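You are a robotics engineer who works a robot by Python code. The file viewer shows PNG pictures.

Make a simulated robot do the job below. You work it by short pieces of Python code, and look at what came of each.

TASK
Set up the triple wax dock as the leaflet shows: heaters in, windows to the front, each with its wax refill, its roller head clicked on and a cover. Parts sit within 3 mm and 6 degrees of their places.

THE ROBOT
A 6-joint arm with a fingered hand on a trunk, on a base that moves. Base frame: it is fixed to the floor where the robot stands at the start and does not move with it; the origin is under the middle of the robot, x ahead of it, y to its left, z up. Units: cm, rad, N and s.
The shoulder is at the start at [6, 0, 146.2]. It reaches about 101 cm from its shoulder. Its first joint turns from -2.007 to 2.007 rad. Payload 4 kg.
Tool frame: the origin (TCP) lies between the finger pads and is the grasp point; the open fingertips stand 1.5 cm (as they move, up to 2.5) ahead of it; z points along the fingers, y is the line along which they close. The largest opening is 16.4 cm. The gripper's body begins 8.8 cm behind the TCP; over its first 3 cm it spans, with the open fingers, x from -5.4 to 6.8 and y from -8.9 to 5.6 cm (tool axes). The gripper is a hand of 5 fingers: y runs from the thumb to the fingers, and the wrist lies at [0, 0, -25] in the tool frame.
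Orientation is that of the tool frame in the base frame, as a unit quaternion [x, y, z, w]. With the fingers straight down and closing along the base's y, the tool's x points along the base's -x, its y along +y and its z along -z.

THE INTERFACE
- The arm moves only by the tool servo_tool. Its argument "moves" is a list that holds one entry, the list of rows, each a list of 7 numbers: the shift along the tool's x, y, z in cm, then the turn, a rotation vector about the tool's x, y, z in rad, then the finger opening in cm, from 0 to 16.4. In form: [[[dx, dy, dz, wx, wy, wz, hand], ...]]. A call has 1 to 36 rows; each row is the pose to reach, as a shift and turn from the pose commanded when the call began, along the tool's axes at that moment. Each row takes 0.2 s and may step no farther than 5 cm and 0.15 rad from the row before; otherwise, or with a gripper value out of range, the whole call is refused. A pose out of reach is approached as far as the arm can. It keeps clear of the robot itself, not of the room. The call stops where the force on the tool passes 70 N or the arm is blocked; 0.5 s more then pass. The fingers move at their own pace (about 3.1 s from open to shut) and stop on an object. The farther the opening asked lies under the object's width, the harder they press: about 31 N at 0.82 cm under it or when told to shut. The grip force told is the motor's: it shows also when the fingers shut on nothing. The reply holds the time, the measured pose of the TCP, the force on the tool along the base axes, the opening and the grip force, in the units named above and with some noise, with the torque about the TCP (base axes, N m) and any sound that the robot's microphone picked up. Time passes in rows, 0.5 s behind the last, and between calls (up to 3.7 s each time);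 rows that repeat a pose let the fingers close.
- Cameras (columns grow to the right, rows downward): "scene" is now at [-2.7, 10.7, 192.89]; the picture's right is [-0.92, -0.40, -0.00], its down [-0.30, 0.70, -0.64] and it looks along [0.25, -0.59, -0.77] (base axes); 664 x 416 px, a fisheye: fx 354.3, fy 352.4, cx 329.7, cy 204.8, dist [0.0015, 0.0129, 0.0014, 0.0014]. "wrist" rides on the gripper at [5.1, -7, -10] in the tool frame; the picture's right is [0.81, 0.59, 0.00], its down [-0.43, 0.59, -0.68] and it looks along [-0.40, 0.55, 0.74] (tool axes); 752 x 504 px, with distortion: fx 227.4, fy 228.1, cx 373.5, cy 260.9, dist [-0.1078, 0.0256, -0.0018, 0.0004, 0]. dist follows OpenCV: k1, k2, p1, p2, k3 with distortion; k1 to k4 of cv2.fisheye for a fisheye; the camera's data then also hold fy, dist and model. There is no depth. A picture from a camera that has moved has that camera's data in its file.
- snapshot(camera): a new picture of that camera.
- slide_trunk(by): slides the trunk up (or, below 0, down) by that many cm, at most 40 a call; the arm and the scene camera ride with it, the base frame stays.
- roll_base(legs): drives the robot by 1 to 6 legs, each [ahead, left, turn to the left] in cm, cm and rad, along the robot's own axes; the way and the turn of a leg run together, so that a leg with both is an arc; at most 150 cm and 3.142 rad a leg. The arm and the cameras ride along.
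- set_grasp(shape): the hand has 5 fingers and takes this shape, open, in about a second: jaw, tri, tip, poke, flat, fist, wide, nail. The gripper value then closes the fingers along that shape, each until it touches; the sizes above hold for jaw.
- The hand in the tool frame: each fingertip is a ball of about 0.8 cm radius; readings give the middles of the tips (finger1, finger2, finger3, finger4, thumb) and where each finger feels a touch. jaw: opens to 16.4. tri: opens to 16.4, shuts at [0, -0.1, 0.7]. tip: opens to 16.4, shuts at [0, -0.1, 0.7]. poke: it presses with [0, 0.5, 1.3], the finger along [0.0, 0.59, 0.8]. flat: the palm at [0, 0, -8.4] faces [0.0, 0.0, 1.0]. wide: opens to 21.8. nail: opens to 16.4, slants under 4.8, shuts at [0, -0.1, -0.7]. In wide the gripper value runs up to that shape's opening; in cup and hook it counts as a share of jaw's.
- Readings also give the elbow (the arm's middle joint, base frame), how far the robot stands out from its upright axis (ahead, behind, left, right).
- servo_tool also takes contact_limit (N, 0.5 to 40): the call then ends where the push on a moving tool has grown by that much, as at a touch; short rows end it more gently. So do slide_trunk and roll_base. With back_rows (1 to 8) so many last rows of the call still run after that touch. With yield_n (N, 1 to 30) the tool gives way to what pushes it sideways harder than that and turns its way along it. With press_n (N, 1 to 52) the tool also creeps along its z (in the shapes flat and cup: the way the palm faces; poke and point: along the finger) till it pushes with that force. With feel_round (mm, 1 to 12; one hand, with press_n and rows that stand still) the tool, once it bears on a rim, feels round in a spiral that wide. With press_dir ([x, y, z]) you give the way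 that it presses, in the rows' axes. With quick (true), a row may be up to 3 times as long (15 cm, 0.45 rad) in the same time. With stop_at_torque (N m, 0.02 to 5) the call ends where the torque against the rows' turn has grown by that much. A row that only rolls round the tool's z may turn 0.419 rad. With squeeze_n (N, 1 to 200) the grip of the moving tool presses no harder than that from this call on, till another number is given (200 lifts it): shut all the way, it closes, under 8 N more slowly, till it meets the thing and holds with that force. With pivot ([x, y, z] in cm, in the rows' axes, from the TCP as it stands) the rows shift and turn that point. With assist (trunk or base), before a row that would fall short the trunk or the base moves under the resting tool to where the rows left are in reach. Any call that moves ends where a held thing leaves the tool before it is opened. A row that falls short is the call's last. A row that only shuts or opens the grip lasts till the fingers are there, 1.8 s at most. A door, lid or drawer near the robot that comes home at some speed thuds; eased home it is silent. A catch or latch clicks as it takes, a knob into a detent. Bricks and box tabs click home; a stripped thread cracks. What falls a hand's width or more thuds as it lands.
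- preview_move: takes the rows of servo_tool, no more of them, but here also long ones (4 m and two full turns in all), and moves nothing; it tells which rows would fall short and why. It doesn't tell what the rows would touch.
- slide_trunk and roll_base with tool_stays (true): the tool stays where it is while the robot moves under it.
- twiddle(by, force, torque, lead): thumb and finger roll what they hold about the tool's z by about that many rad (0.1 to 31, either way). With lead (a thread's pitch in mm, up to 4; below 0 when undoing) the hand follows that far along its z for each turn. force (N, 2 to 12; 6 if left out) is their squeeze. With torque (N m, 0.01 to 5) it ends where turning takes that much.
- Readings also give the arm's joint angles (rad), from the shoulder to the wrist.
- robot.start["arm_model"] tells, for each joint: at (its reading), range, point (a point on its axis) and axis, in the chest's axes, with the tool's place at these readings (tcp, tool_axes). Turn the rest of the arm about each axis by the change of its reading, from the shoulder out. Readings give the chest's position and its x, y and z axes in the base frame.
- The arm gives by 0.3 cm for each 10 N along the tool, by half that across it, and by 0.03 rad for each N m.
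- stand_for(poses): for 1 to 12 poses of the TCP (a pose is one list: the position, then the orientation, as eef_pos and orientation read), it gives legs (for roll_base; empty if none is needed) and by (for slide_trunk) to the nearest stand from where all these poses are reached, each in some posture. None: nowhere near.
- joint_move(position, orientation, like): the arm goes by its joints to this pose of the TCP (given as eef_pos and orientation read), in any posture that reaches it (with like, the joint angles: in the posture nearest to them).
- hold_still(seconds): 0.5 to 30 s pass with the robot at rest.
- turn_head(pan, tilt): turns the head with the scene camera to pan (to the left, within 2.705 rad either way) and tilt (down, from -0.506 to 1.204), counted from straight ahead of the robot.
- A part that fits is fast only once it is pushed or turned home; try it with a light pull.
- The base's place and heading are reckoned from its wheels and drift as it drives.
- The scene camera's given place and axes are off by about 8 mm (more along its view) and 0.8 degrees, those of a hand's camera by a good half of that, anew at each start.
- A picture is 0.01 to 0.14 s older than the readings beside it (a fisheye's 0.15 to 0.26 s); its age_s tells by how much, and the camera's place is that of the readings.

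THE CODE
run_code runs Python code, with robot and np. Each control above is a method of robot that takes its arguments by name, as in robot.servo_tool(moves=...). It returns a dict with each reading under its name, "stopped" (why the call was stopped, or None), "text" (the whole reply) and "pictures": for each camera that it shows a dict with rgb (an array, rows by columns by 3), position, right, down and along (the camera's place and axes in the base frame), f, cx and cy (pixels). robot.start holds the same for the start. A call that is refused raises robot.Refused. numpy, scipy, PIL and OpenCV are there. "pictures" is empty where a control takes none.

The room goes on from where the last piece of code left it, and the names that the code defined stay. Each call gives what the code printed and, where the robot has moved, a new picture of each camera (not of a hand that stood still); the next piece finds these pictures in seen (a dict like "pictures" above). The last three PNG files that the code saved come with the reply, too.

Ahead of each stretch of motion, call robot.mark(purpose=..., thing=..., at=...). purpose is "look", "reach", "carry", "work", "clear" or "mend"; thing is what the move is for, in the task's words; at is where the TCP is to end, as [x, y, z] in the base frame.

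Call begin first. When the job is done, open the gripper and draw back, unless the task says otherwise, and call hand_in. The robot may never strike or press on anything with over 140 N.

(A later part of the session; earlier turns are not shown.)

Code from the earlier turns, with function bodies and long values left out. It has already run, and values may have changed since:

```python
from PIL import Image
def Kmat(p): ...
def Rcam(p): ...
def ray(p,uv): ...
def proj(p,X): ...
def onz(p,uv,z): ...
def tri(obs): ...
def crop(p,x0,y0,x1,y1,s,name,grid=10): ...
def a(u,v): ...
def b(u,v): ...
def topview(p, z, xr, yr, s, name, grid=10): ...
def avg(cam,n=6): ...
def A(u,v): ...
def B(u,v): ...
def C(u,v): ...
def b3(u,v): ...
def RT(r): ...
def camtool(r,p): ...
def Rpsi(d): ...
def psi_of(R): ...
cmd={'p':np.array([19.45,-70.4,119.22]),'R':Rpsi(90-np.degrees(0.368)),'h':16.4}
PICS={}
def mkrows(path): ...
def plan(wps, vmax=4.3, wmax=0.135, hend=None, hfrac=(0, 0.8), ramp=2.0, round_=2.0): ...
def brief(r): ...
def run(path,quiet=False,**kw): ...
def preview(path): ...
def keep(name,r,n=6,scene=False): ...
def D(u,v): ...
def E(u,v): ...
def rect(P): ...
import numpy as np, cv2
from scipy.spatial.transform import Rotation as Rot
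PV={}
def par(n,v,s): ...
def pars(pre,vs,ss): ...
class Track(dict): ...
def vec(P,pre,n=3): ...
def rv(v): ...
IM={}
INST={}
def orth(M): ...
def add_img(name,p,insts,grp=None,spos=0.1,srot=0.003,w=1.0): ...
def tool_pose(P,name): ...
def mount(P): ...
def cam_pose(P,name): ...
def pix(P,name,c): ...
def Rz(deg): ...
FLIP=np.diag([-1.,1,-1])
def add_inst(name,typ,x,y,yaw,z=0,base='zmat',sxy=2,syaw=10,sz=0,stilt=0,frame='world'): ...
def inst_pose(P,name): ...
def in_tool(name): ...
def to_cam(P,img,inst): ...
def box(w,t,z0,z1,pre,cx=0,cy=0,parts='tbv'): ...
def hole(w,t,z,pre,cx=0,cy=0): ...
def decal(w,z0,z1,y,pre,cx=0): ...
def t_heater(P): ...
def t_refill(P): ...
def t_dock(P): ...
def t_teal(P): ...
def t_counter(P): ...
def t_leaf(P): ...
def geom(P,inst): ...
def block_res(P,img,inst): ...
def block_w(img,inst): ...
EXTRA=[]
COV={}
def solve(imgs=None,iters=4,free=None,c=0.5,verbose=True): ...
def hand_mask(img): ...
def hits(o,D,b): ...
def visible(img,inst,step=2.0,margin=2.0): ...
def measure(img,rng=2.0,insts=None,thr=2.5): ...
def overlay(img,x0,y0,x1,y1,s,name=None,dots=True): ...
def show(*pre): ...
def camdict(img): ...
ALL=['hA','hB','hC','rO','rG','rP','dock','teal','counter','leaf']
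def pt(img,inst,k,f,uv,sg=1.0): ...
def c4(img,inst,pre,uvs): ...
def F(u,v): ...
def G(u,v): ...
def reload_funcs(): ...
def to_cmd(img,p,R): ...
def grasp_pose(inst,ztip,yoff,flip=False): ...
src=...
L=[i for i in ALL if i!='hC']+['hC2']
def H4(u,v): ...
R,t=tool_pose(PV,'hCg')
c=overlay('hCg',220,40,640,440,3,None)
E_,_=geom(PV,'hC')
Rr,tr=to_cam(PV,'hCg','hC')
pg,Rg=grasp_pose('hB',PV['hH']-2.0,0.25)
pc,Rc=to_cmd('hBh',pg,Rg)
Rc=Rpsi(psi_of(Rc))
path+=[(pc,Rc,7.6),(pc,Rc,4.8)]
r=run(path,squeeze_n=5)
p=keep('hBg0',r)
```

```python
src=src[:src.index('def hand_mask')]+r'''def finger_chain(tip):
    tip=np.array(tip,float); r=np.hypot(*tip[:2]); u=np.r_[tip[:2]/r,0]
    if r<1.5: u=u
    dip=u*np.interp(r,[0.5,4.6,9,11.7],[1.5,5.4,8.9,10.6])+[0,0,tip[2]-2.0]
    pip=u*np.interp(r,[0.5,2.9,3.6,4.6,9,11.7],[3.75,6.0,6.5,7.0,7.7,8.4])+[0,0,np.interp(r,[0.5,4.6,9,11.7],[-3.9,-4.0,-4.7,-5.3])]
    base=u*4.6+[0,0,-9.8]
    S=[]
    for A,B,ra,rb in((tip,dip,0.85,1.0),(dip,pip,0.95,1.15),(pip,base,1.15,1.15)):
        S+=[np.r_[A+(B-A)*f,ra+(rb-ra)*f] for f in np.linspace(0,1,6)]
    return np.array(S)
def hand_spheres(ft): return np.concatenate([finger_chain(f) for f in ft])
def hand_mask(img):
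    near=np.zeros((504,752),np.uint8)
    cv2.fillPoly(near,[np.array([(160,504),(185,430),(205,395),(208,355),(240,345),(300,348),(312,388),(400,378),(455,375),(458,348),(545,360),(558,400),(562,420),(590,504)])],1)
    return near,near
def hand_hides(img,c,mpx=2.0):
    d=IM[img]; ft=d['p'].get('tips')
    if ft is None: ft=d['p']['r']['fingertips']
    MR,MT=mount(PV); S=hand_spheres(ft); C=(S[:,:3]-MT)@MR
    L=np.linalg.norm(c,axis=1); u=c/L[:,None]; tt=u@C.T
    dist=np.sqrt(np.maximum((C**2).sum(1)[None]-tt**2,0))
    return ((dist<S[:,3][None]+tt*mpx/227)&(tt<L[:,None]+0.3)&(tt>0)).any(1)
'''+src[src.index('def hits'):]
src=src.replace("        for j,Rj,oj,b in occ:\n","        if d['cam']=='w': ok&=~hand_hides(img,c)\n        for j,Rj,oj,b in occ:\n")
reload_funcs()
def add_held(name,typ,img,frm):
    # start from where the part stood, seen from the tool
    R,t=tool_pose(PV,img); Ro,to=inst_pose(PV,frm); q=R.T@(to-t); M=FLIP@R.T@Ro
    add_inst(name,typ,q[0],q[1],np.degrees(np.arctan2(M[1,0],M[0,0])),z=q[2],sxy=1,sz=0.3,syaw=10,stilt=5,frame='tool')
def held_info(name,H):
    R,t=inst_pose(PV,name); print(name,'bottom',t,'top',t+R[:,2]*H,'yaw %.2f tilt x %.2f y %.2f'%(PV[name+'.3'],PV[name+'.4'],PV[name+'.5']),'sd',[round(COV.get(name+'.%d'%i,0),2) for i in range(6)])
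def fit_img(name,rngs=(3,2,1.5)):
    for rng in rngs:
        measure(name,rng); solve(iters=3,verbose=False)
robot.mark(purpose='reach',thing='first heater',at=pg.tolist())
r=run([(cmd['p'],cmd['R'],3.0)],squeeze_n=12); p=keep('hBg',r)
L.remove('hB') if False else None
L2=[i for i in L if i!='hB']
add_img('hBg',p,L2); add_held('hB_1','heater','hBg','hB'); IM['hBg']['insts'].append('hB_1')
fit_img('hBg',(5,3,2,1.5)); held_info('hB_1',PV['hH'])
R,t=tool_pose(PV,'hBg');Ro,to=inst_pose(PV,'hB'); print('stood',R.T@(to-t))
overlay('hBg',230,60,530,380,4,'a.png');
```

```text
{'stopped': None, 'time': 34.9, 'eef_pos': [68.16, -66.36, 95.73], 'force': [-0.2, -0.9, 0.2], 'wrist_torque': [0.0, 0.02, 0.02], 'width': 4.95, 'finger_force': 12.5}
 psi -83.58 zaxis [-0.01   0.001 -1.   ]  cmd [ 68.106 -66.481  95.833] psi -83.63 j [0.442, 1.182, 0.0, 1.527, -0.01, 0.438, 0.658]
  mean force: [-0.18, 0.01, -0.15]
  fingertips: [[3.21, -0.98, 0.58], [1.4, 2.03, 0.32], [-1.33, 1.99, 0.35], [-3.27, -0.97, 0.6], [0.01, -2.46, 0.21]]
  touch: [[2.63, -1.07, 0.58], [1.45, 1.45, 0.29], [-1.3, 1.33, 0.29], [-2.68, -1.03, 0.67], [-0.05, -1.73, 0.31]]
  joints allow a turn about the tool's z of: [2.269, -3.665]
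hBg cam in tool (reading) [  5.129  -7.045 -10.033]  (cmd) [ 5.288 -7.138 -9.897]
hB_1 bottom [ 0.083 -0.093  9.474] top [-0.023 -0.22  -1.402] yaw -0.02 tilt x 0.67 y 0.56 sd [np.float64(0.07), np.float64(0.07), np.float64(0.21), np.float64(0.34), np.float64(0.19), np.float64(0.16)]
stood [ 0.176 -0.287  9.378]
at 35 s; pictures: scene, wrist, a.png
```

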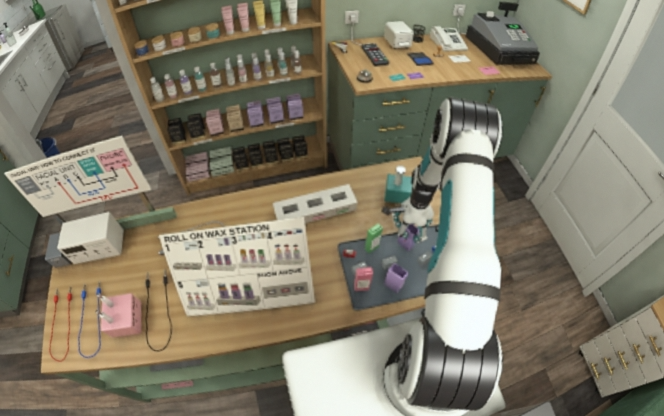

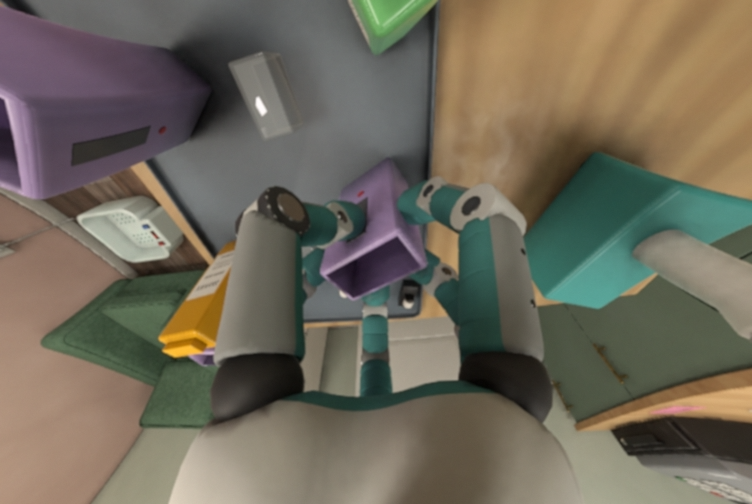

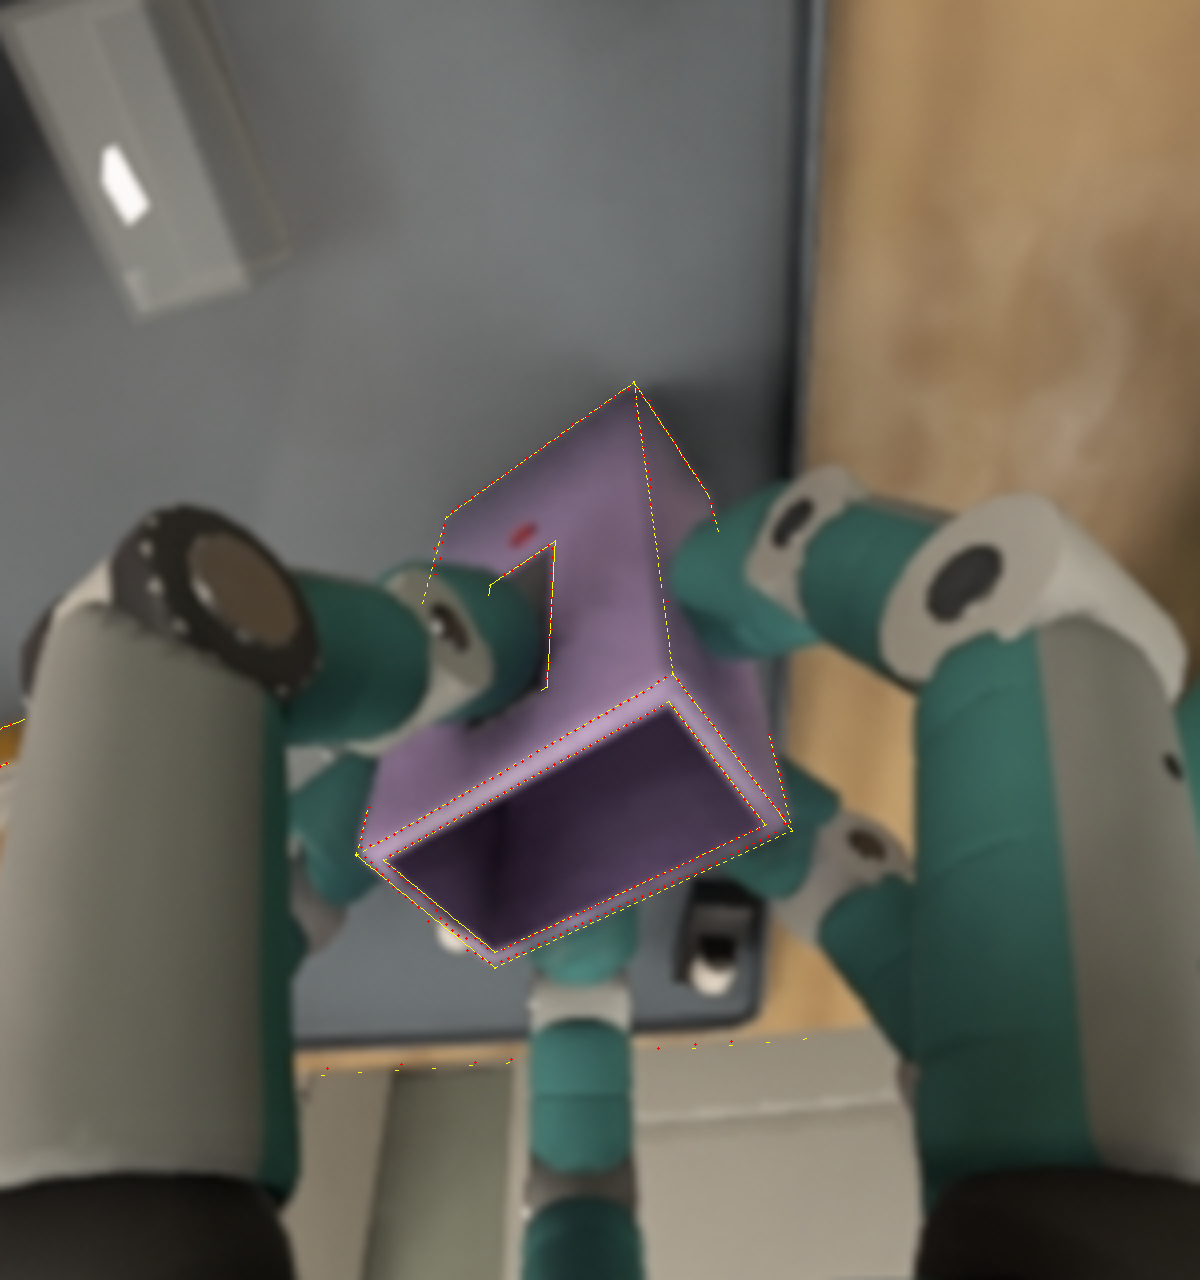

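```python
# rounded edges in the model
src=src.replace("X=np.concatenate([E[k][0]+np.outer(v[0],E[k][1]-E[k][0]) for k,v in o.items()])","rho=P['rho_'+INST[inst]['typ']]; X=np.concatenate([E[k][0]+np.outer(v[0],E[k][1]-E[k][0])+rho*v[4] for k,v in o.items()])")
src=src.replace("np.array(W)/0.4/np.sqrt(1+len(T)/2.5))","np.array(W)/0.4/np.sqrt(1+len(T)/2.5),OFF[k])")
src=src.replace("        if max(a1,a2)<0.025: continue\n","""        if max(a1,a2)<0.025: continue
        off=np.zeros(3)
        if abs(n1@n2)<0.5:
            if min(a1,a2)>0: m_=(n1+n2)/np.sqrt(2)
            else:
                m_=np.cross(v,B-A); m_/=np.linalg.norm(m_); m_*=np.sign(m_@(n1+n2))
            off=m_-n1-n2
        OFF[k]=off; rho=PV['rho_'+INST[inst]['typ']]; A0,B0=A,B; A=A+rho*off; B=B+rho*off
""")
src=src.replace("if j==inst: ok&=~hits(oj,c@Rj,b)","if j==inst: ok&=~hits(oj,((A0+np.outer(ts,B0-A0))@R.T+t)@Rj,b)")
OFF={}; reload_funcs()
for k,v,s_ in[('heater',.15,.1),('refill',.15,.1),('dock',.1,.1),('teal',.2,.2),('counter',.3,.3),('leaf',0,0)]: par('rho_'+k,v,s_)
IM['hBg']['skip']|={('counter','tR')}
for it in range(2):
    for im in IM: measure(im,1.5)
    solve(iters=3)
show('w.t','w.r','z','rho','hW','hT','hH','hw','ht','rW','rT','rH','n','d','sw','st','sp'); held_info('hB_1',PV['hH'])
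def slot(i):
    R,t=inst_pose(PV,'dock'); return t+R@np.array([(i-1)*PV['sp'],PV['sy'],PV['dH']]),R
def place_pose(held,pos,Rw):
    # tool pose that puts the held part's underside centre at pos, with axes Rw
    Rh,th_=inst_pose(PV,held); Rt=Rw@Rh.T; return pos-Rt@th_,Rt
ps,Rs=slot(2); ph,Rh=place_pose('hB_1',ps+[0,0,1.6],Rs); print(ps,ph,psi_of(Rh),Rh[:,2])
pc,Rc=to_cmd('hBg',ph,Rh); print(pc,Rc[:,2])
p0=cmd['p']
path=plan([(p0+[0,0,5],cmd['R']),(p0+[5,0.5,8.5],Rpsi(-72)),(pc+[-5,-1.5,3],Rpsi(-25)),(pc,Rc)],vmax=4.0)
if preview(path):
    robot.mark(purpose='carry',thing='first heater',at=ph.tolist())
    r=run(path); p=keep('hBp',r)
    crop(p,200,40,640,400,3,'a.png')
```

```text
n 5972 median |r| 0.24 params 153
n 5987 median |r| 0.23 params 153
w.t0=-0.052(0.08) w.t1=-0.346(0.08) w.t2=-0.213(0.21)
w.r0=0.003(0.00) w.r1=0.006(0.00) w.r2=0.003(0.00)
zmat=86.378(0.22) ztab=86.042(0.23)
rho_heater=0.185(0.03) rho_refill=0.055(0.03) rho_dock=0.076(0.09) rho_teal=0.104(0.13) rho_counter=0.793(0.18)
hW=5.276(0.03)
hT=3.138(0.02)
hH=10.826(0.05)
hw=4.674(0.02) hww=1.427(0.02) hw0=5.266(0.04) hw1=9.614(0.04)
ht=2.479(0.02)
rW=4.502(0.03)
rT=2.377(0.02)
rH=11.858(0.05)
nW=3.356(0.03) nT=1.150(0.02) nH=0.779(0.02)
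dL=28.926(0.16) dD=9.026(0.13) dH=4.542(0.06) dock.0=98.630(0.19) dock.1=-48.859(0.16) dock.3=-17.344(0.32)
sw=5.682(0.09)
st=3.401(0.09)
sp=9.047(0.07)
hB_1 bottom [ 0.035 -0.095  9.457] top [-0.055 -0.24  -1.368] yaw -0.29 tilt x 0.77 y 0.48 sd [np.float64(0.07), np.float64(0.07), np.float64(0.21), np.float64(0.34), np.float64(0.19), np.float64(0.16)]
[ 95.891 -57.482  90.584] [ 96.116 -57.505 101.639] -17.057060965888116 [-0.015 -0.004 -1.   ]
[ 96.043 -57.688 101.698] [-0.009  0.002 -1.   ]
12 rows: every row is in reach
fingertips at the last pose, as now bent (base frame): [[96.1, -54.2, 100.9], [98.4, -56.8, 101.2], [97.6, -59.5, 101.2], [94.2, -60.3, 100.9], [93.7, -56.8, 101.3]]
{'stopped': None, 'time': 38.5, 'eef_pos': [96.17, -57.6, 101.61], 'force': [-0.1, -1.6, -2.0], 'wrist_torque': [0.01, 0.0, 0.02], 'width': 4.95, 'finger_force': 11.8}
 psi -17.41 zaxis [-0.017  0.003 -1.   ]  cmd [ 96.043 -57.688 101.698] psi -17.30 j [0.073, 1.564, 0.0, 0.499, -0.002, 1.091, -0.133]
  fingertips: [[3.21, -0.98, 0.58], [1.36, 1.9, 0.4], [-1.38, 1.85, 0.24], [-3.27, -0.97, 0.6], [0.01, -2.46, 0.21]]
  touch: [[2.71, -1.04, 0.58], [1.48, 1.38, 0.29], [-1.4, 1.33, 0.22], [-2.71, -1.06, 0.59], [-0.02, -1.78, 0.29]]
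  joints allow a turn about the tool's z of: [3.142, -2.793]
hBp cam in tool (reading) [  5.135  -6.839 -10.04 ]  (cmd) [ 5.291 -6.658 -9.992]
at 39 s; pictures: scene, wrist, a.png
```

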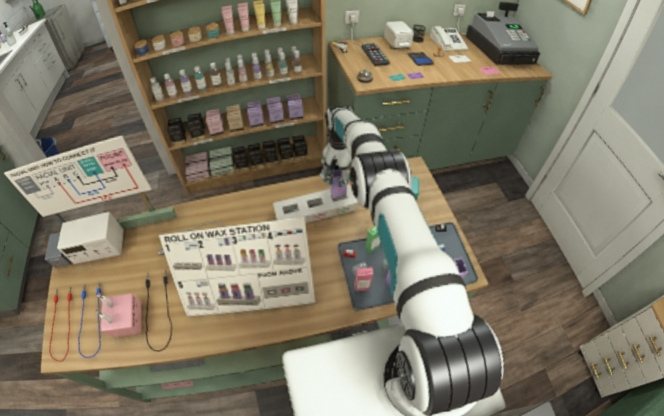

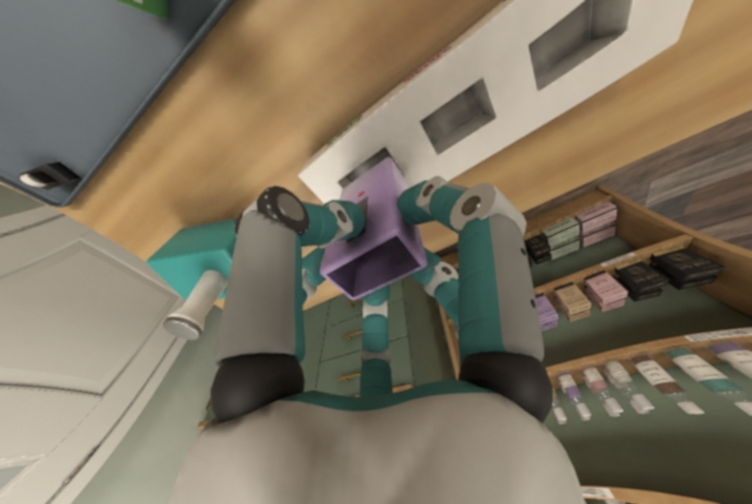

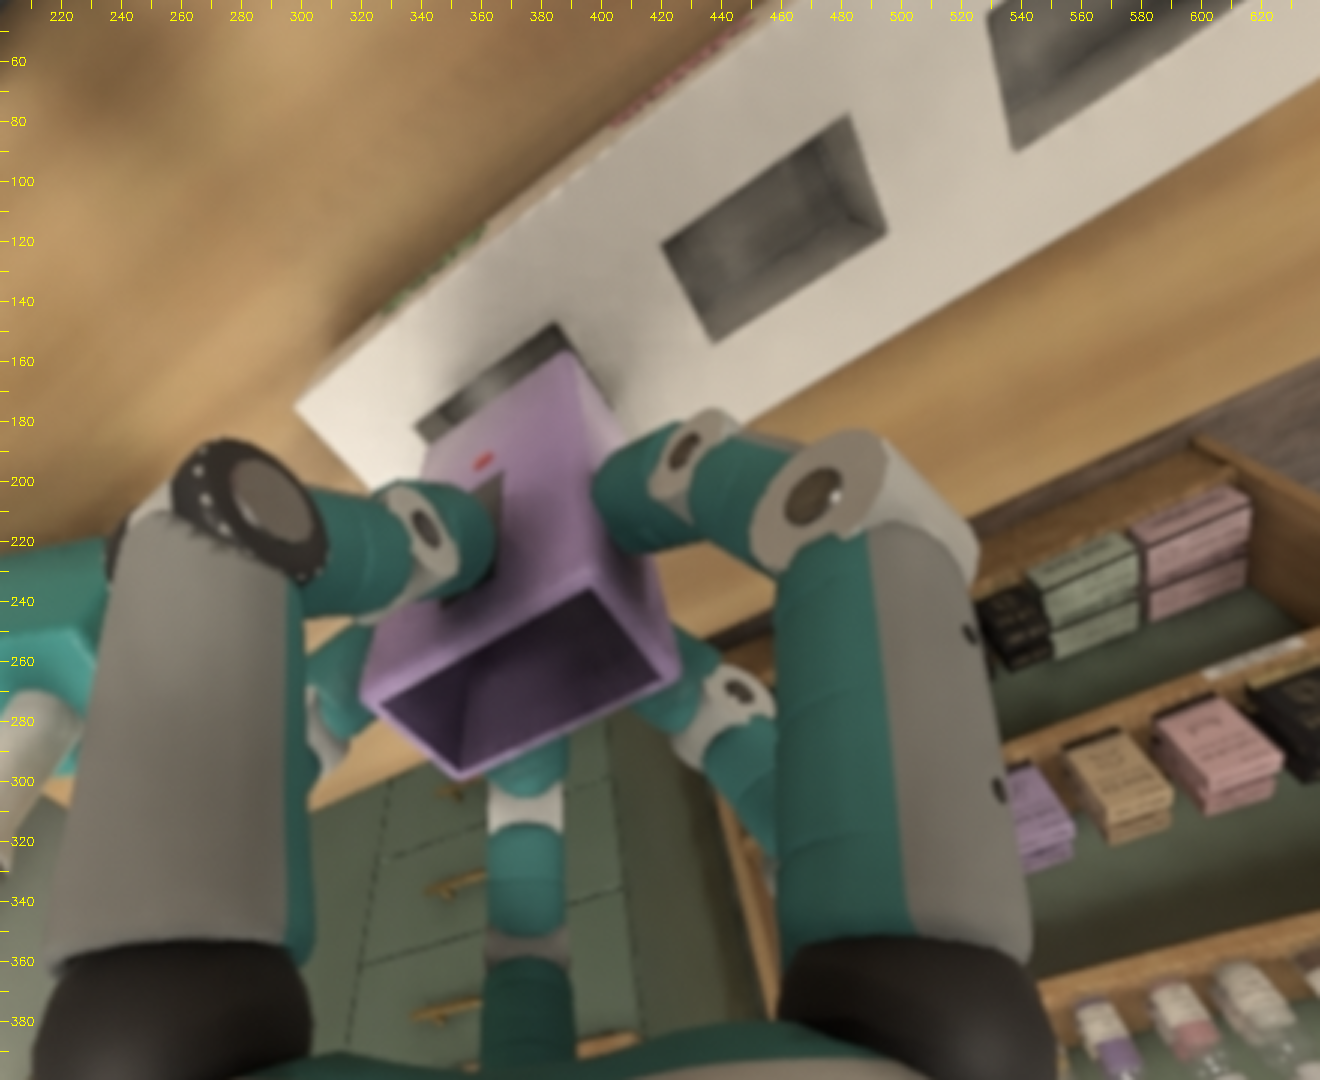

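```python
def copy_inst(new,old,sz=0.15):
    INST[new]=dict(INST[old]); pars(new+'.',vec(PV,old+'.',6),[1,1,sz,10,5,5])
copy_inst('hB_2','hB_1')
EXTRA.append(lambda P:np.array([(P['hB_2.2']-P['hB_1.2'])/0.08]))
add_img('hBp',PICS['hBp'],L2+['hB_2'])
fit_img('hBp',(4,3,2,1.5,1.5)); held_info('hB_1',PV['hH']);held_info('hB_2',PV['hH'])
show('w.t','z','hW','hT','hH','d','sw','st','sp','sy','hBp')
def rel(img,held,pos,Rw):
    R,t=tool_pose(PV,img); Rh,th_=inst_pose(PV,held); M=Rw.T@R@Rh
    e=Rw.T@(R@th_+t-pos); a_=np.degrees(Rot.from_matrix(M).as_rotvec()); print('held underside vs target: offset',e,'turn deg',a_); return e,a_
ps,Rs=slot(2); rel('hBp','hB_2',ps,Rs)
overlay('hBp',280,0,700,320,3,'a.png');
```

```text
hB_1 bottom [ 0.018 -0.067  9.449] top [-0.074 -0.21  -1.37 ] yaw -0.31 tilt x 0.75 y 0.49 sd [np.float64(0.06), np.float64(0.06), np.float64(0.12), np.float64(0.32), np.float64(0.18), np.float64(0.16)]
hB_2 bottom [ 0.037 -0.013  9.453] top [-0.062 -0.25  -1.363] yaw -0.32 tilt x 1.25 y 0.53 sd [np.float64(0.06), np.float64(0.06), np.float64(0.12), np.float64(0.29), np.float64(0.17), np.float64(0.16)]
w.t0=-0.079(0.07) w.t1=-0.301(0.07) w.t2=-0.213(0.13)
zmat=86.403(0.13) ztab=86.086(0.14)
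hW=5.280(0.02)
hT=3.137(0.02)
hH=10.820(0.04)
dL=28.834(0.11) dD=8.931(0.06) dH=4.561(0.05) dock.0=98.425(0.11) dock.1=-48.954(0.11) dock.3=-17.402(0.15)
sw=5.605(0.03)
st=3.389(0.02)
sp=8.995(0.04)
sy=0.001(0.02)
hBp.t0=0.043(0.08) hBp.t1=0.015(0.08) hBp.t2=-0.045(0.06) hBp.r0=0.002(0.00) hBp.r1=0.000(0.00) hBp.r2=0.002(0.00)
held underside vs target: offset [-0.144  0.371  1.486] turn deg [ 0.263  0.52  -0.297]
at 39 s; pictures: a.png
```

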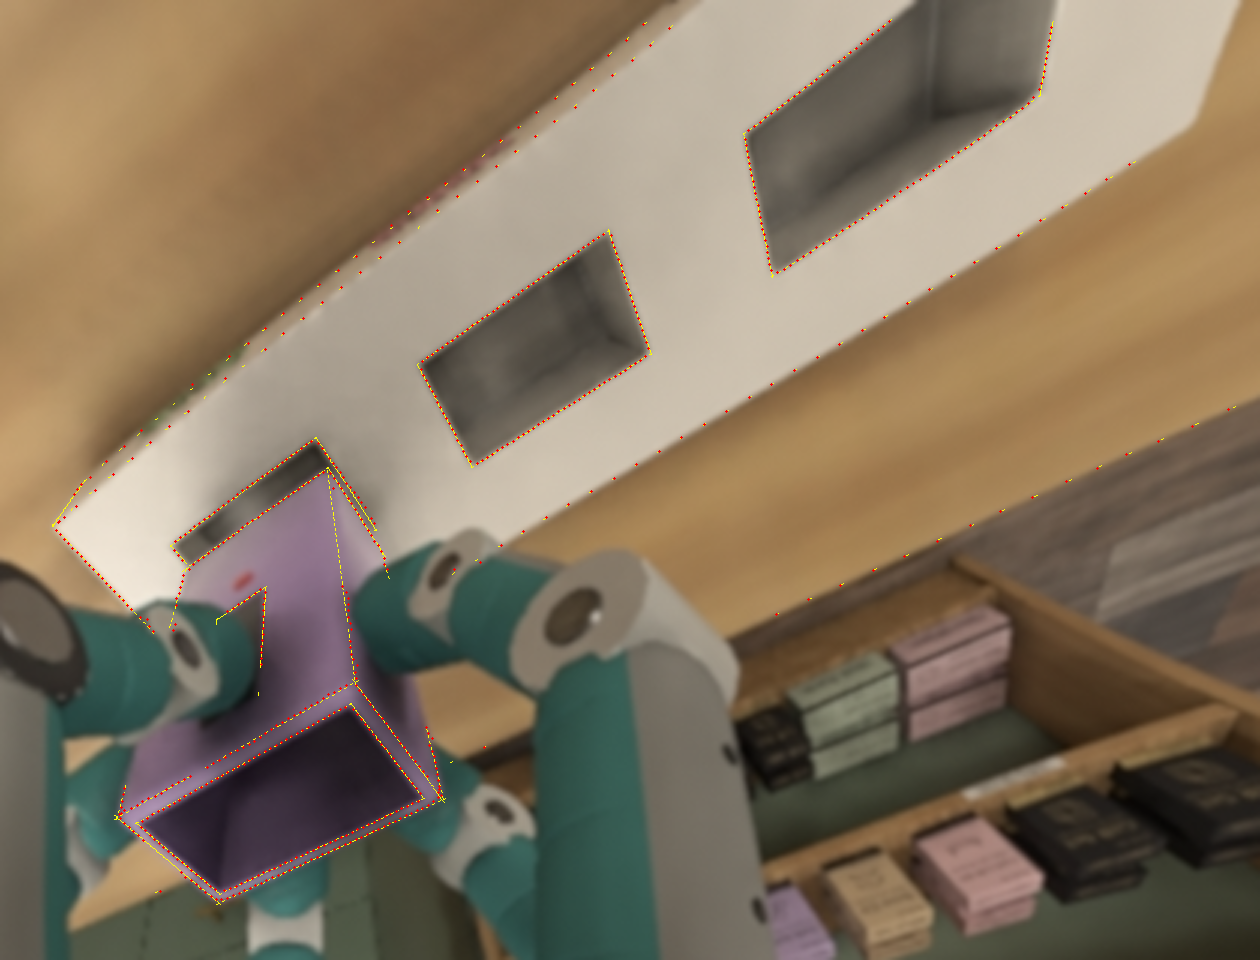

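```python
pL,Rs=slot(0); cBL=pL+Rs@np.array([-PV['sw']/2,PV['st']/2,0])
print([(d,pix(PV,'hBp',((cBL-[0,0,d]-cam_pose(PV,'hBp')[1])@cam_pose(PV,'hBp')[0])[None])[0].round(1).tolist()) for d in(2.5,3,3.5,4)])
def insert(img,held,pos,Rw,depth,limit,thing,gap=0.45,step=0.5,**kw):
    ph,Rh=place_pose(held,pos,Rw); pc,Rc=to_cmd(img,ph,Rh); h=cmd['h']; up=Rw[:,2]
    z0=(cmd['p']-pc)@up
    zs=[max(z0-0.5,gap+0.15),gap]+list(np.arange(gap-step,-depth,-step))+[-depth]
    path=[(pc+up*z,Rc,h) for z in zs]
    robot.mark(purpose='carry',thing=thing,at=(ph-up*depth).tolist())
    r=run(path,contact_limit=limit,**kw)
    print(' sunk by %.2f'%((pc-np.array(r['eef_pos']))@up+(IM[img]['p']['cmd']['p']-tool_pose(PV,img)[1])@up*-1))
    return r
ps,Rs=slot(2)
r=insert('hBp','hB_2',ps,Rs,4.3,5,'first heater'); p=keep('hBi',r)
crop(p,280,0,700,320,3,'a.png');
```

```text
[(2.5, [594.7, 39.2]), (3, [589.6, 40.3]), (3.5, [584.7, 41.3]), (4, [580.0, 42.3])]
{'stopped': None, 'time': 40.9, 'eef_pos': [95.87, -57.62, 97.53], 'force': [0.6, -0.7, -0.3], 'wrist_torque': [0.0, -0.05, -0.02], 'width': 4.95, 'finger_force': 12.3}
 psi -16.84 zaxis [-0.019 -0.004 -1.   ]  cmd [ 95.713 -57.644  95.911] psi -17.01 j [0.07, 1.765, 0.0, 0.225, -0.012, 1.164, -0.134]
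  fingertips: [[3.21, -0.98, 0.58], [1.36, 1.9, 0.4], [-1.38, 1.85, 0.24], [-3.27, -0.97, 0.6], [0.01, -2.46, 0.21]]
  touch: [[2.72, -0.92, 0.64], [1.42, 1.38, 0.31], [-1.47, 1.3, 0.31], [-2.68, -0.99, 0.66], [0.07, -1.95, 0.29]]
  out of reach, approached as far as the arm can: row 9 (row 9: the arm is stretched; short by 0.4 cm and 0.0 rad)
  joints allow a turn about the tool's z of: [3.142, -2.793]
 sunk by 2.57
hBi cam in tool (reading) [ 5.221 -6.908 -9.854]  (cmd) [  5.257  -6.772 -11.496]
at 41 s; pictures: scene, wrist, a.png
```

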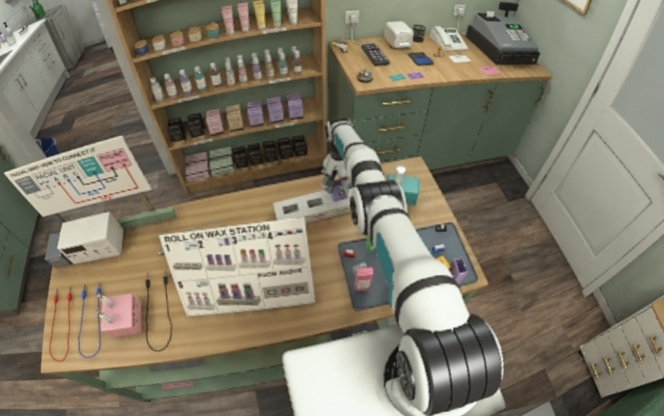

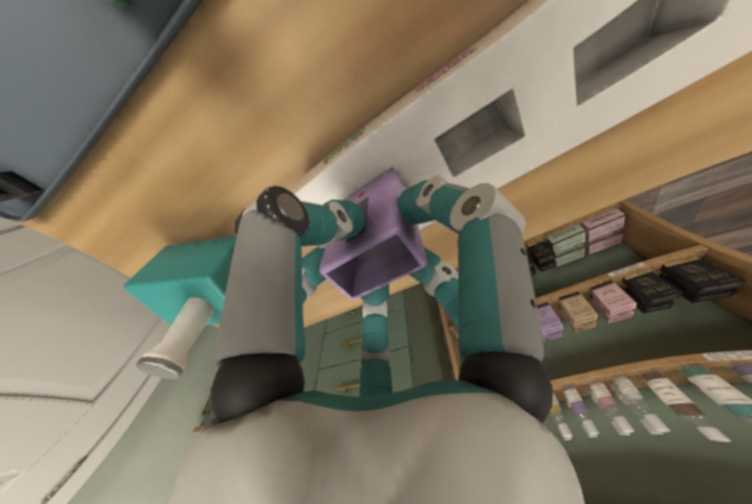

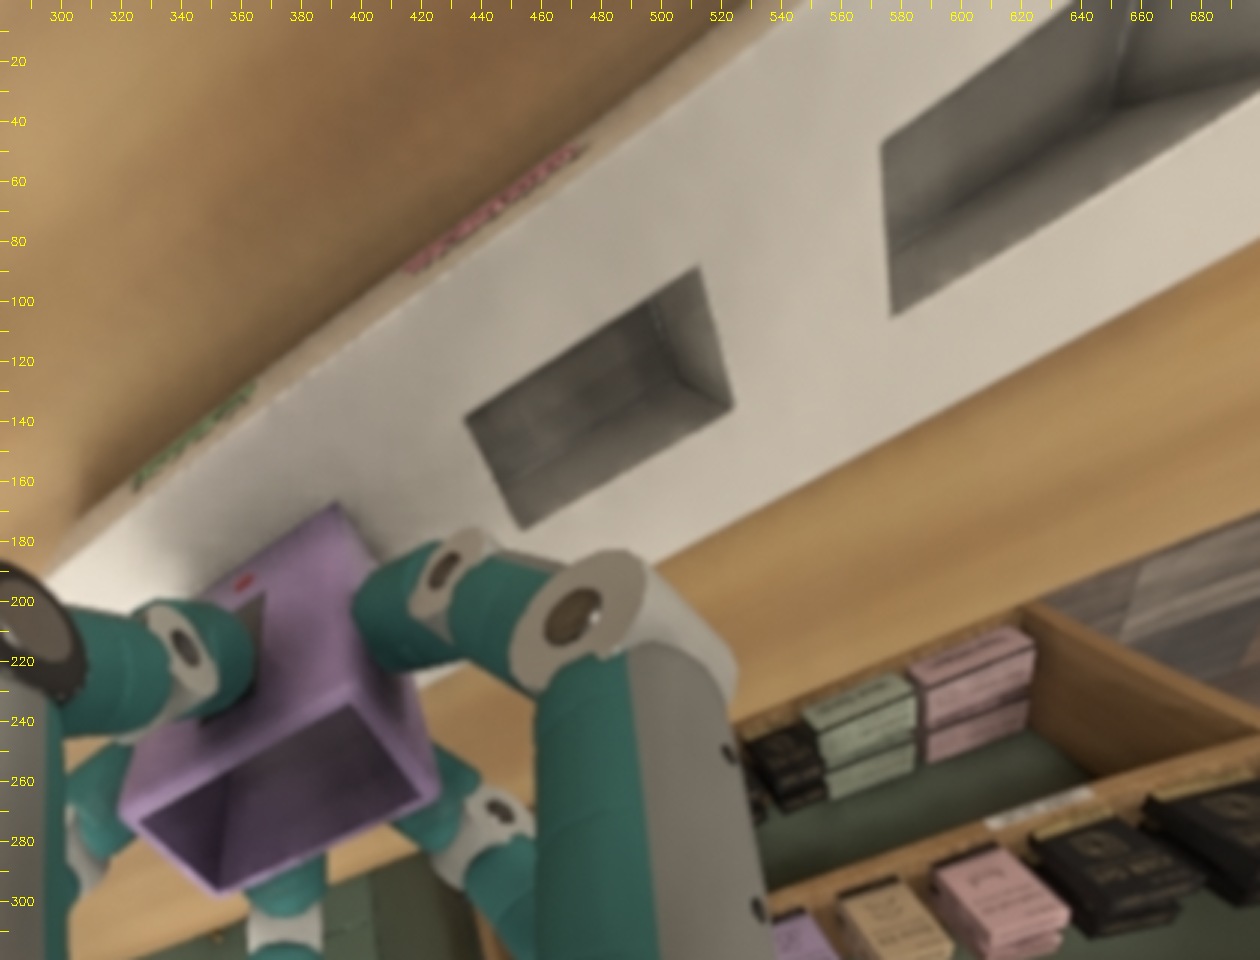

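```python
robot.mark(purpose='carry',thing='first heater',at=[95.85,-57.6,97.2])
r=robot.slide_trunk(by=-7,tool_stays=True); brief(r); print(r['chest position'])
cmd['p']=np.array(r['eef_pos'])
p=keep('hBi',r)
copy_inst('hB_3','hB_2'); add_img('hBi',p,L2+['hB_3']); IM['hBi']['tight']={('dock','hB_3')}
fit_img('hBi'); held_info('hB_3',PV['hH']); ps,Rs=slot(2); rel('hBi','hB_3',ps,Rs)
overlay('hBi',280,0,700,320,3,'a.png');
```

```text
{'stopped': None, 'time': 42.8, 'eef_pos': [95.72, -57.41, 97.48], 'force': [0.8, -1.4, -0.7], 'wrist_torque': [-0.06, -0.09, -0.04], 'width': 4.96, 'finger_force': 12.6}
 psi -16.84 zaxis [-0.018 -0.006 -1.   ]  cmd [ 95.713 -57.644  95.911] psi -17.01 j [0.07, 1.433, 0.0, 0.677, -0.014, 1.044, -0.133]
  fingertips: [[3.21, -0.98, 0.58], [1.36, 1.9, 0.4], [-1.36, 1.93, 0.22], [-3.27, -0.97, 0.6], [0.01, -2.46, 0.21]]
  touch: [[2.65, -0.95, 0.61], [1.45, 1.3, 0.27], [-1.43, 1.28, 0.33], [-2.66, -0.99, 0.56], [-0.06, -1.97, 0.29]]
[25.21, -24.69, 139.12]
hBi cam in tool (reading) [  5.085  -6.848 -10.101]  (cmd) [  5.079  -6.848 -10.104]
hB_3 bottom [-0.014  0.287  9.444] top [-0.043 -0.353 -1.366] yaw -0.62 tilt x 3.38 y 0.19 sd [np.float64(0.09), np.float64(0.07), np.float64(0.1), np.float64(0.32), np.float64(0.25), np.float64(0.34)]
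held underside vs target: offset [-0.043  0.043 -2.633] turn deg [ 2.403 -0.349 -0.083]
at 43 s; pictures: scene, wrist, a.png
```

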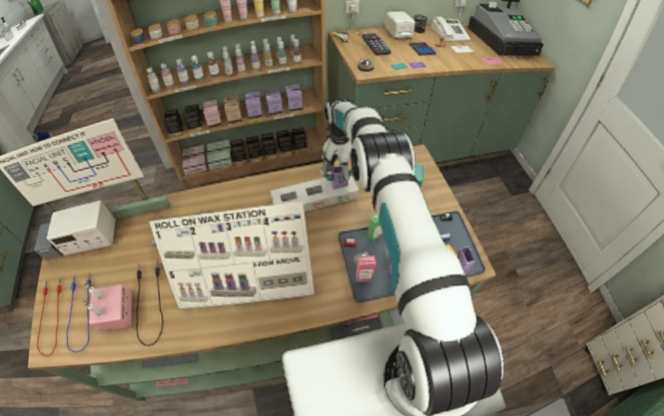

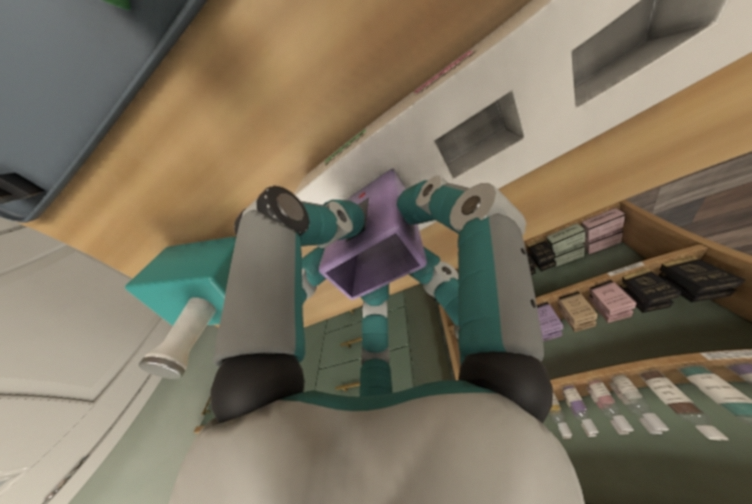

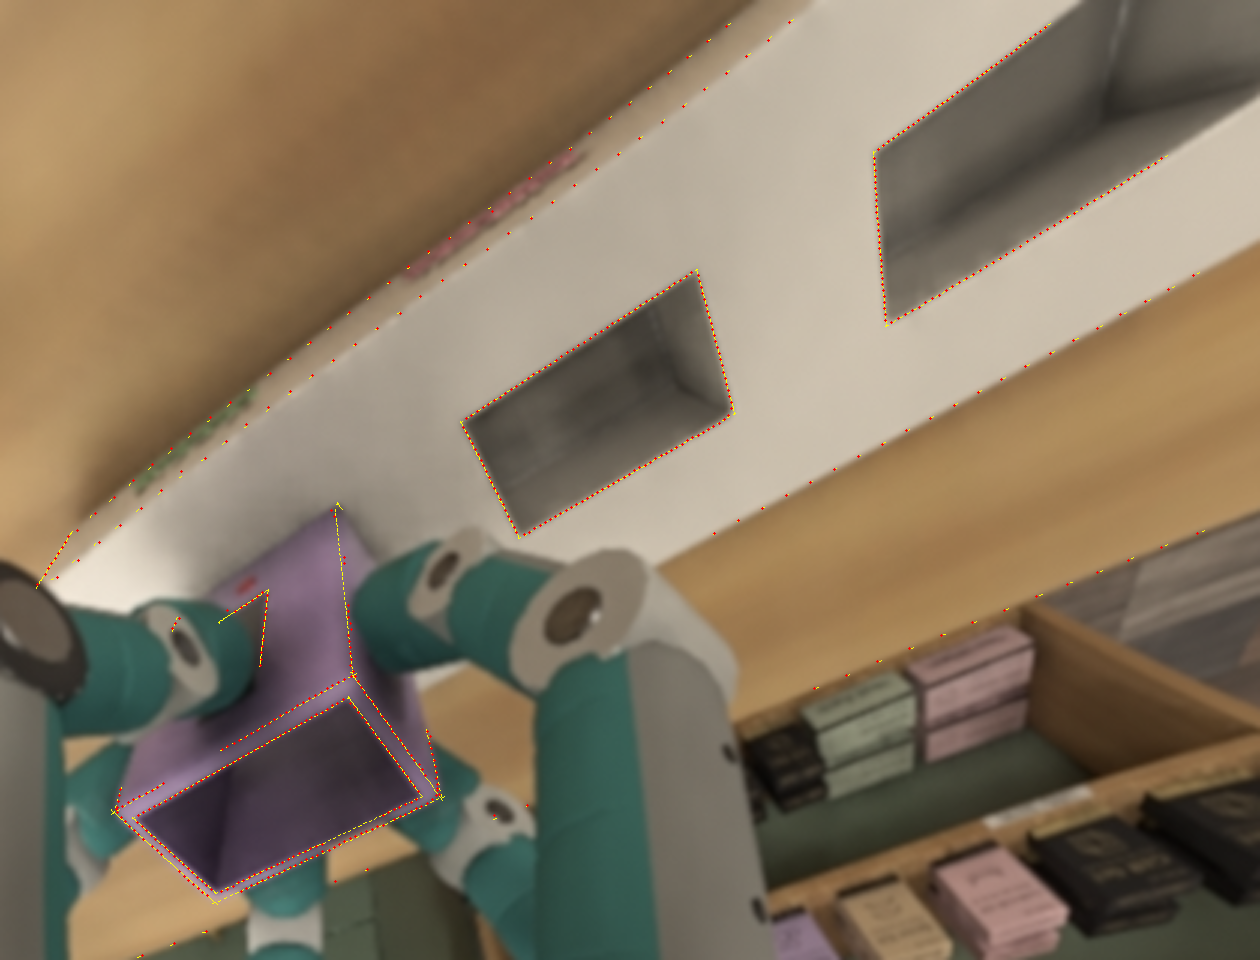

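```python
p0=cmd['p'].copy(); Yd=Rs[:,1]; Rc=cmd['R']
path=[(p0+Yd*0.3+[0,0,-0.1],Rc,3.0)]+[(p0+Yd*0.38+[0,0,-z],Rc,3.0) for z in(0.3,0.5,0.7,0.9,1.1,1.3)]
robot.mark(purpose='work',thing='first heater',at=(p0+Yd*0.38+[0,0,-0.4]).tolist())
r=run(path,contact_limit=6); p=keep('hBs',r)
copy_inst('hB_4','hB_2'); add_img('hBs',p,L2+['hB_4']); IM['hBs']['tight']={('dock','hB_4')}
fit_img('hBs'); held_info('hB_4',PV['hH']); ps,Rs=slot(2); rel('hBs','hB_4',ps,Rs)
overlay('hBs',280,0,700,320,3,'a.png');
```

```text
{'stopped': "stopped in row 4: the force on the tool changed by as much as was asked; the commanded pose now lies on the row's line, as far along as the tool got", 'time': 44.1, 'eef_pos': [96.08, -57.52, 97.32], 'force': [0.4, -1.3, 1.6], 'wrist_torque': [0.02, 0.05, -0.04], 'width': 4.97, 'finger_force': 12.0}
 psi -17.09 zaxis [-0.024 -0.005 -1.   ]  cmd [ 96.08 -57.52  97.32] psi -17.01 j [0.07, 1.468, 0.0, 0.613, -0.014, 1.077, -0.133]
  fingertips: [[3.21, -0.98, 0.58], [1.36, 1.9, 0.4], [-1.36, 1.93, 0.22], [-3.2, -1.0, 0.54], [0.01, -2.46, 0.21]]
  touch: [[2.69, -0.98, 0.56], [1.35, 1.34, 0.33], [-1.4, 1.31, 0.25], [-2.7, -1.02, 0.48], [0.04, -1.85, 0.35]]
  joints allow a turn about the tool's z of: [3.142, -2.793]
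  stopped in row 4: the force on the tool changed by as much as was asked; the commanded pose now lies on the row's line, as far along as the tool got
hBs cam in tool (reading) [ 5.004 -6.965 -9.985]  (cmd) [  5.037  -6.886 -10.023]
hB_4 bottom [0.047 0.001 9.439] top [-0.041 -0.301 -1.384] yaw 0.04 tilt x 1.60 y 0.47 sd [np.float64(0.09), np.float64(0.07), np.float64(0.08), np.float64(0.34), np.float64(0.26), np.float64(0.35)]
held underside vs target: offset [-0.064  0.035 -2.758] turn deg [ 0.338 -0.102  0.597]
at 44 s; pictures: scene, wrist, a.png
```

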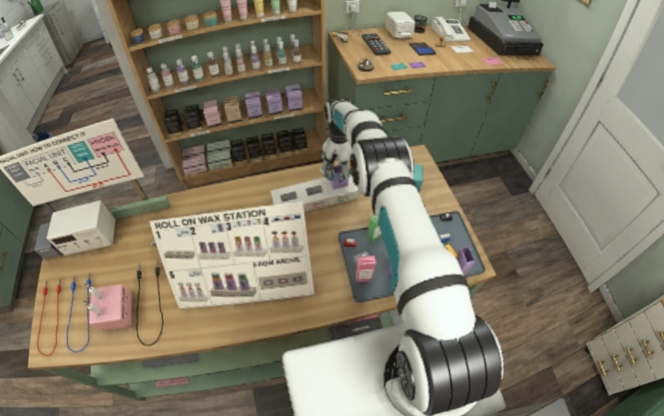

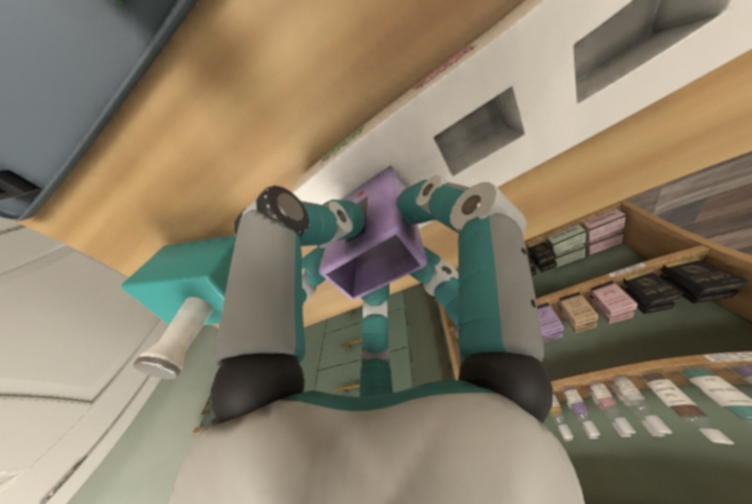

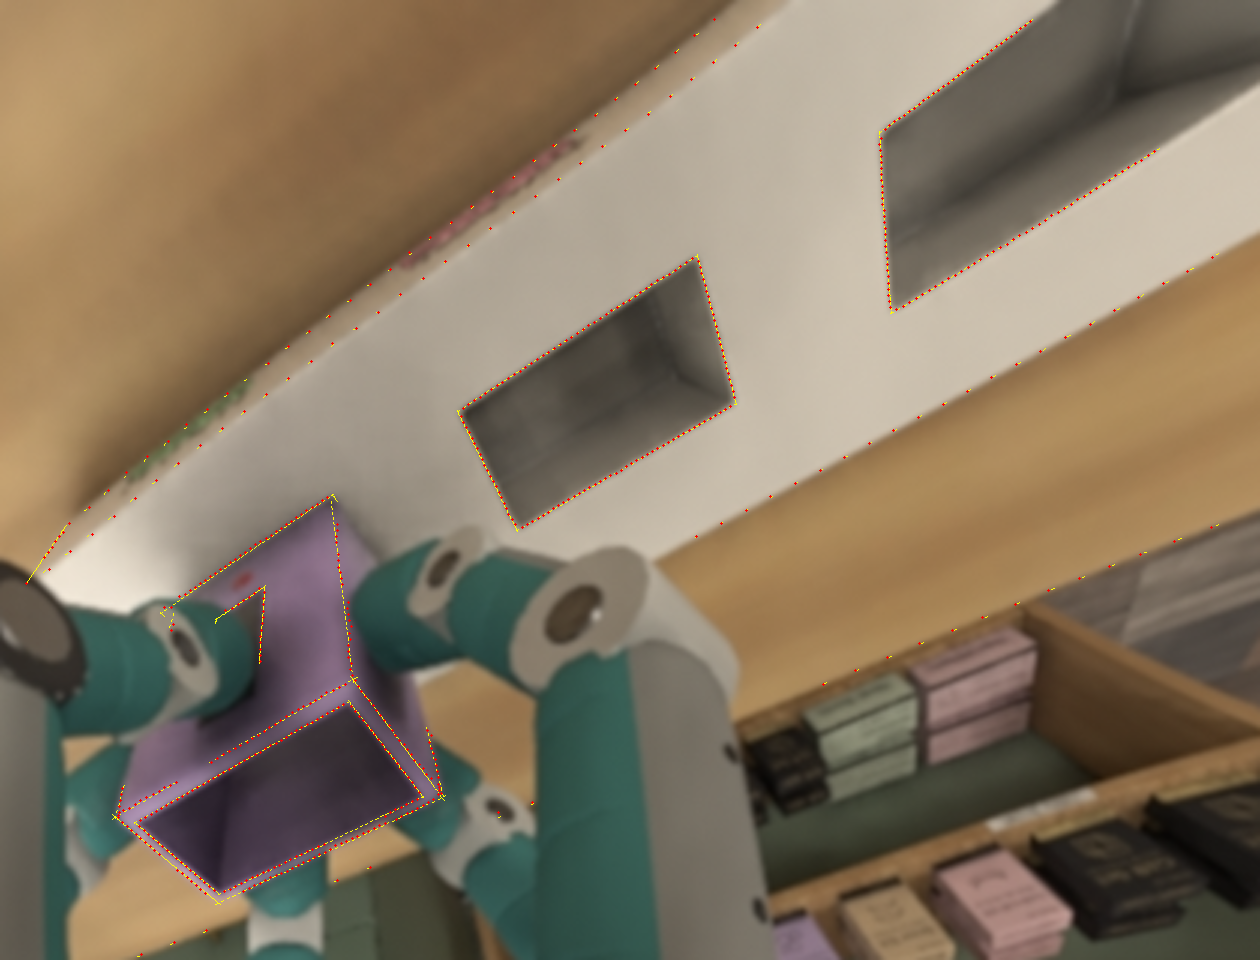

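```python
pole,res=tri([(camdict('S1'),(399,168)),(camdict('hBp'),(183,326)),(camdict('hBh'),(644,245))]); print('pole top',pole,res)
par('sdepth',2.78,0.1); par('zslot',0,0)
def add_seated(name,i):
    INST[name]=dict(typ='heater',frame='dock',base=lambda P,i=i:np.array([(i-1)*P['sp'],P['sy'],P['dH']-P['sdepth']]))
    pars(name+'.',[0]*6,[0.1,0.1,0.01,1.5,0.2,0.2])
add_seated('HR',2)
NOW=['hA','hC2','rO','rG','rP','dock','teal','counter','leaf','HR']
def tips_for(w,shape='jaw'):
    r_=(w+1.6)/2; return [[r_*np.cos(a_),r_*np.sin(a_),0.65] for a_ in np.radians([-18,54,126,198,270])]
def body_spheres():
    S=[[0,0,-13.5,5.8],[0,0,-20,5.5],[5.3,-7.6,-11.8,2.8],[0,0,-26,6]]
    return np.array(S,float)
def sd_box(q,b):
    cx,cy,w,t,z0,z1=b; d=np.abs(q-[cx,cy,(z0+z1)/2])-[w/2,t/2,(z1-z0)/2]
    return np.linalg.norm(np.maximum(d,0),axis=1)+np.minimum(d.max(1),0)
def clear(path,insts=None,held=None,wmin=None,skip=(),tips=None):
    out={}; prev=(cmd['p'],cmd['R'],cmd['h'])
    for k,(p_,R_,h_) in enumerate(path):
        for f in(0.33,0.66,1.0):
            pp=prev[0]+(p_-prev[0])*f; RR=orth(prev[1]+(R_-prev[1])*f); hh=prev[2]+(h_-prev[2])*f
            S=np.r_[hand_spheres(tips if tips is not None else tips_for(max(hh,wmin or 0))),body_spheres()]
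            if held:
                Rh,th_=inst_pose(PV,held); b=geom(PV,held)[1][0]
                q=np.array([[x*b[2]/2,y*b[3]/2,z] for x in(-1,0,1) for y in(-1,0,1) for z in np.linspace(b[4],b[5],5)])
                S=np.r_[S,np.c_[q@Rh.T+th_,np.zeros(len(q))]]
            Wd=S[:,:3]@RR.T+pp
            for i in (insts or NOW):
                if i in skip or i=='counter': continue
                Ro,to=inst_pose(PV,i)
                for b in geom(PV,i)[1]:
                    d=(sd_box((Wd-to)@Ro,b)-S[:,3]); j=d.argmin()
                    if d[j]<out.get(i,(99,))[0]: out[i]=(round(float(d[j]),2),k,int(j//18))
            d=(sd_box(Wd,(pole[0],pole[1],4,4,90,pole[2]+0.5))-S[:,3]).min()
            if d<out.get('pole',(99,))[0]: out['pole']=(round(float(d),2),k)
            d=(Wd[:,2]-S[:,3]).min()-PV['zmat']
            if d<out.get('tray',(99,))[0]: out['tray']=(round(float(d),2),k)
        prev=(p_,R_,h_)
    print('clearance',{k:v for k,v in sorted(out.items(),key=lambda kv:kv[1][0]) if v[0]<4}); return out
def with_start(p_,R_,h_,fn):
    old=dict(cmd); cmd.update(p=p_,R=R_,h=h_)
    try: return fn()
    finally: cmd.update(old)
pg,Rg=grasp_pose('hA',PV['hH']-2.0,0.2); p0=cmd['p'].copy()
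path=[(p0,cmd['R'],7.4)]+with_start(p0,cmd['R'],7.4,lambda:plan([(p0+[0,0,4.5],cmd['R']),(p0+[-6,0.5,7.5],Rpsi(-3)),(pg+[4,-0.5,8.5],Rpsi(92)),(pg+[0,0,7],Rg)],vmax=3.5))
clear(path,wmin=7.4)
if preview(path):
    robot.mark(purpose='clear',thing='first heater',at=(p0+[0,0,4.5]).tolist())
    robot.mark(purpose='reach',thing='second heater',at=(pg+[0,0,7]).tolist()) if False else None
```

```text
pole top [ 87.04  -77.877 100.513] [array([0.1, 0.6]), array([0.3, 2.5]), array([-0.5, -0.8])]
clearance {'HR': (0.66, 0, 3), 'rG': (3.92, 14, 3)}
20 rows: every row is in reach
fingertips at the last pose, as now bent (base frame): [[55.8, -54.1, 102.3], [56.9, -50.9, 102.6], [59.6, -50.3, 102.7], [62.0, -52.7, 102.4], [59.3, -54.9, 102.6]]
at 44 s; pictures: scene, wrist
```

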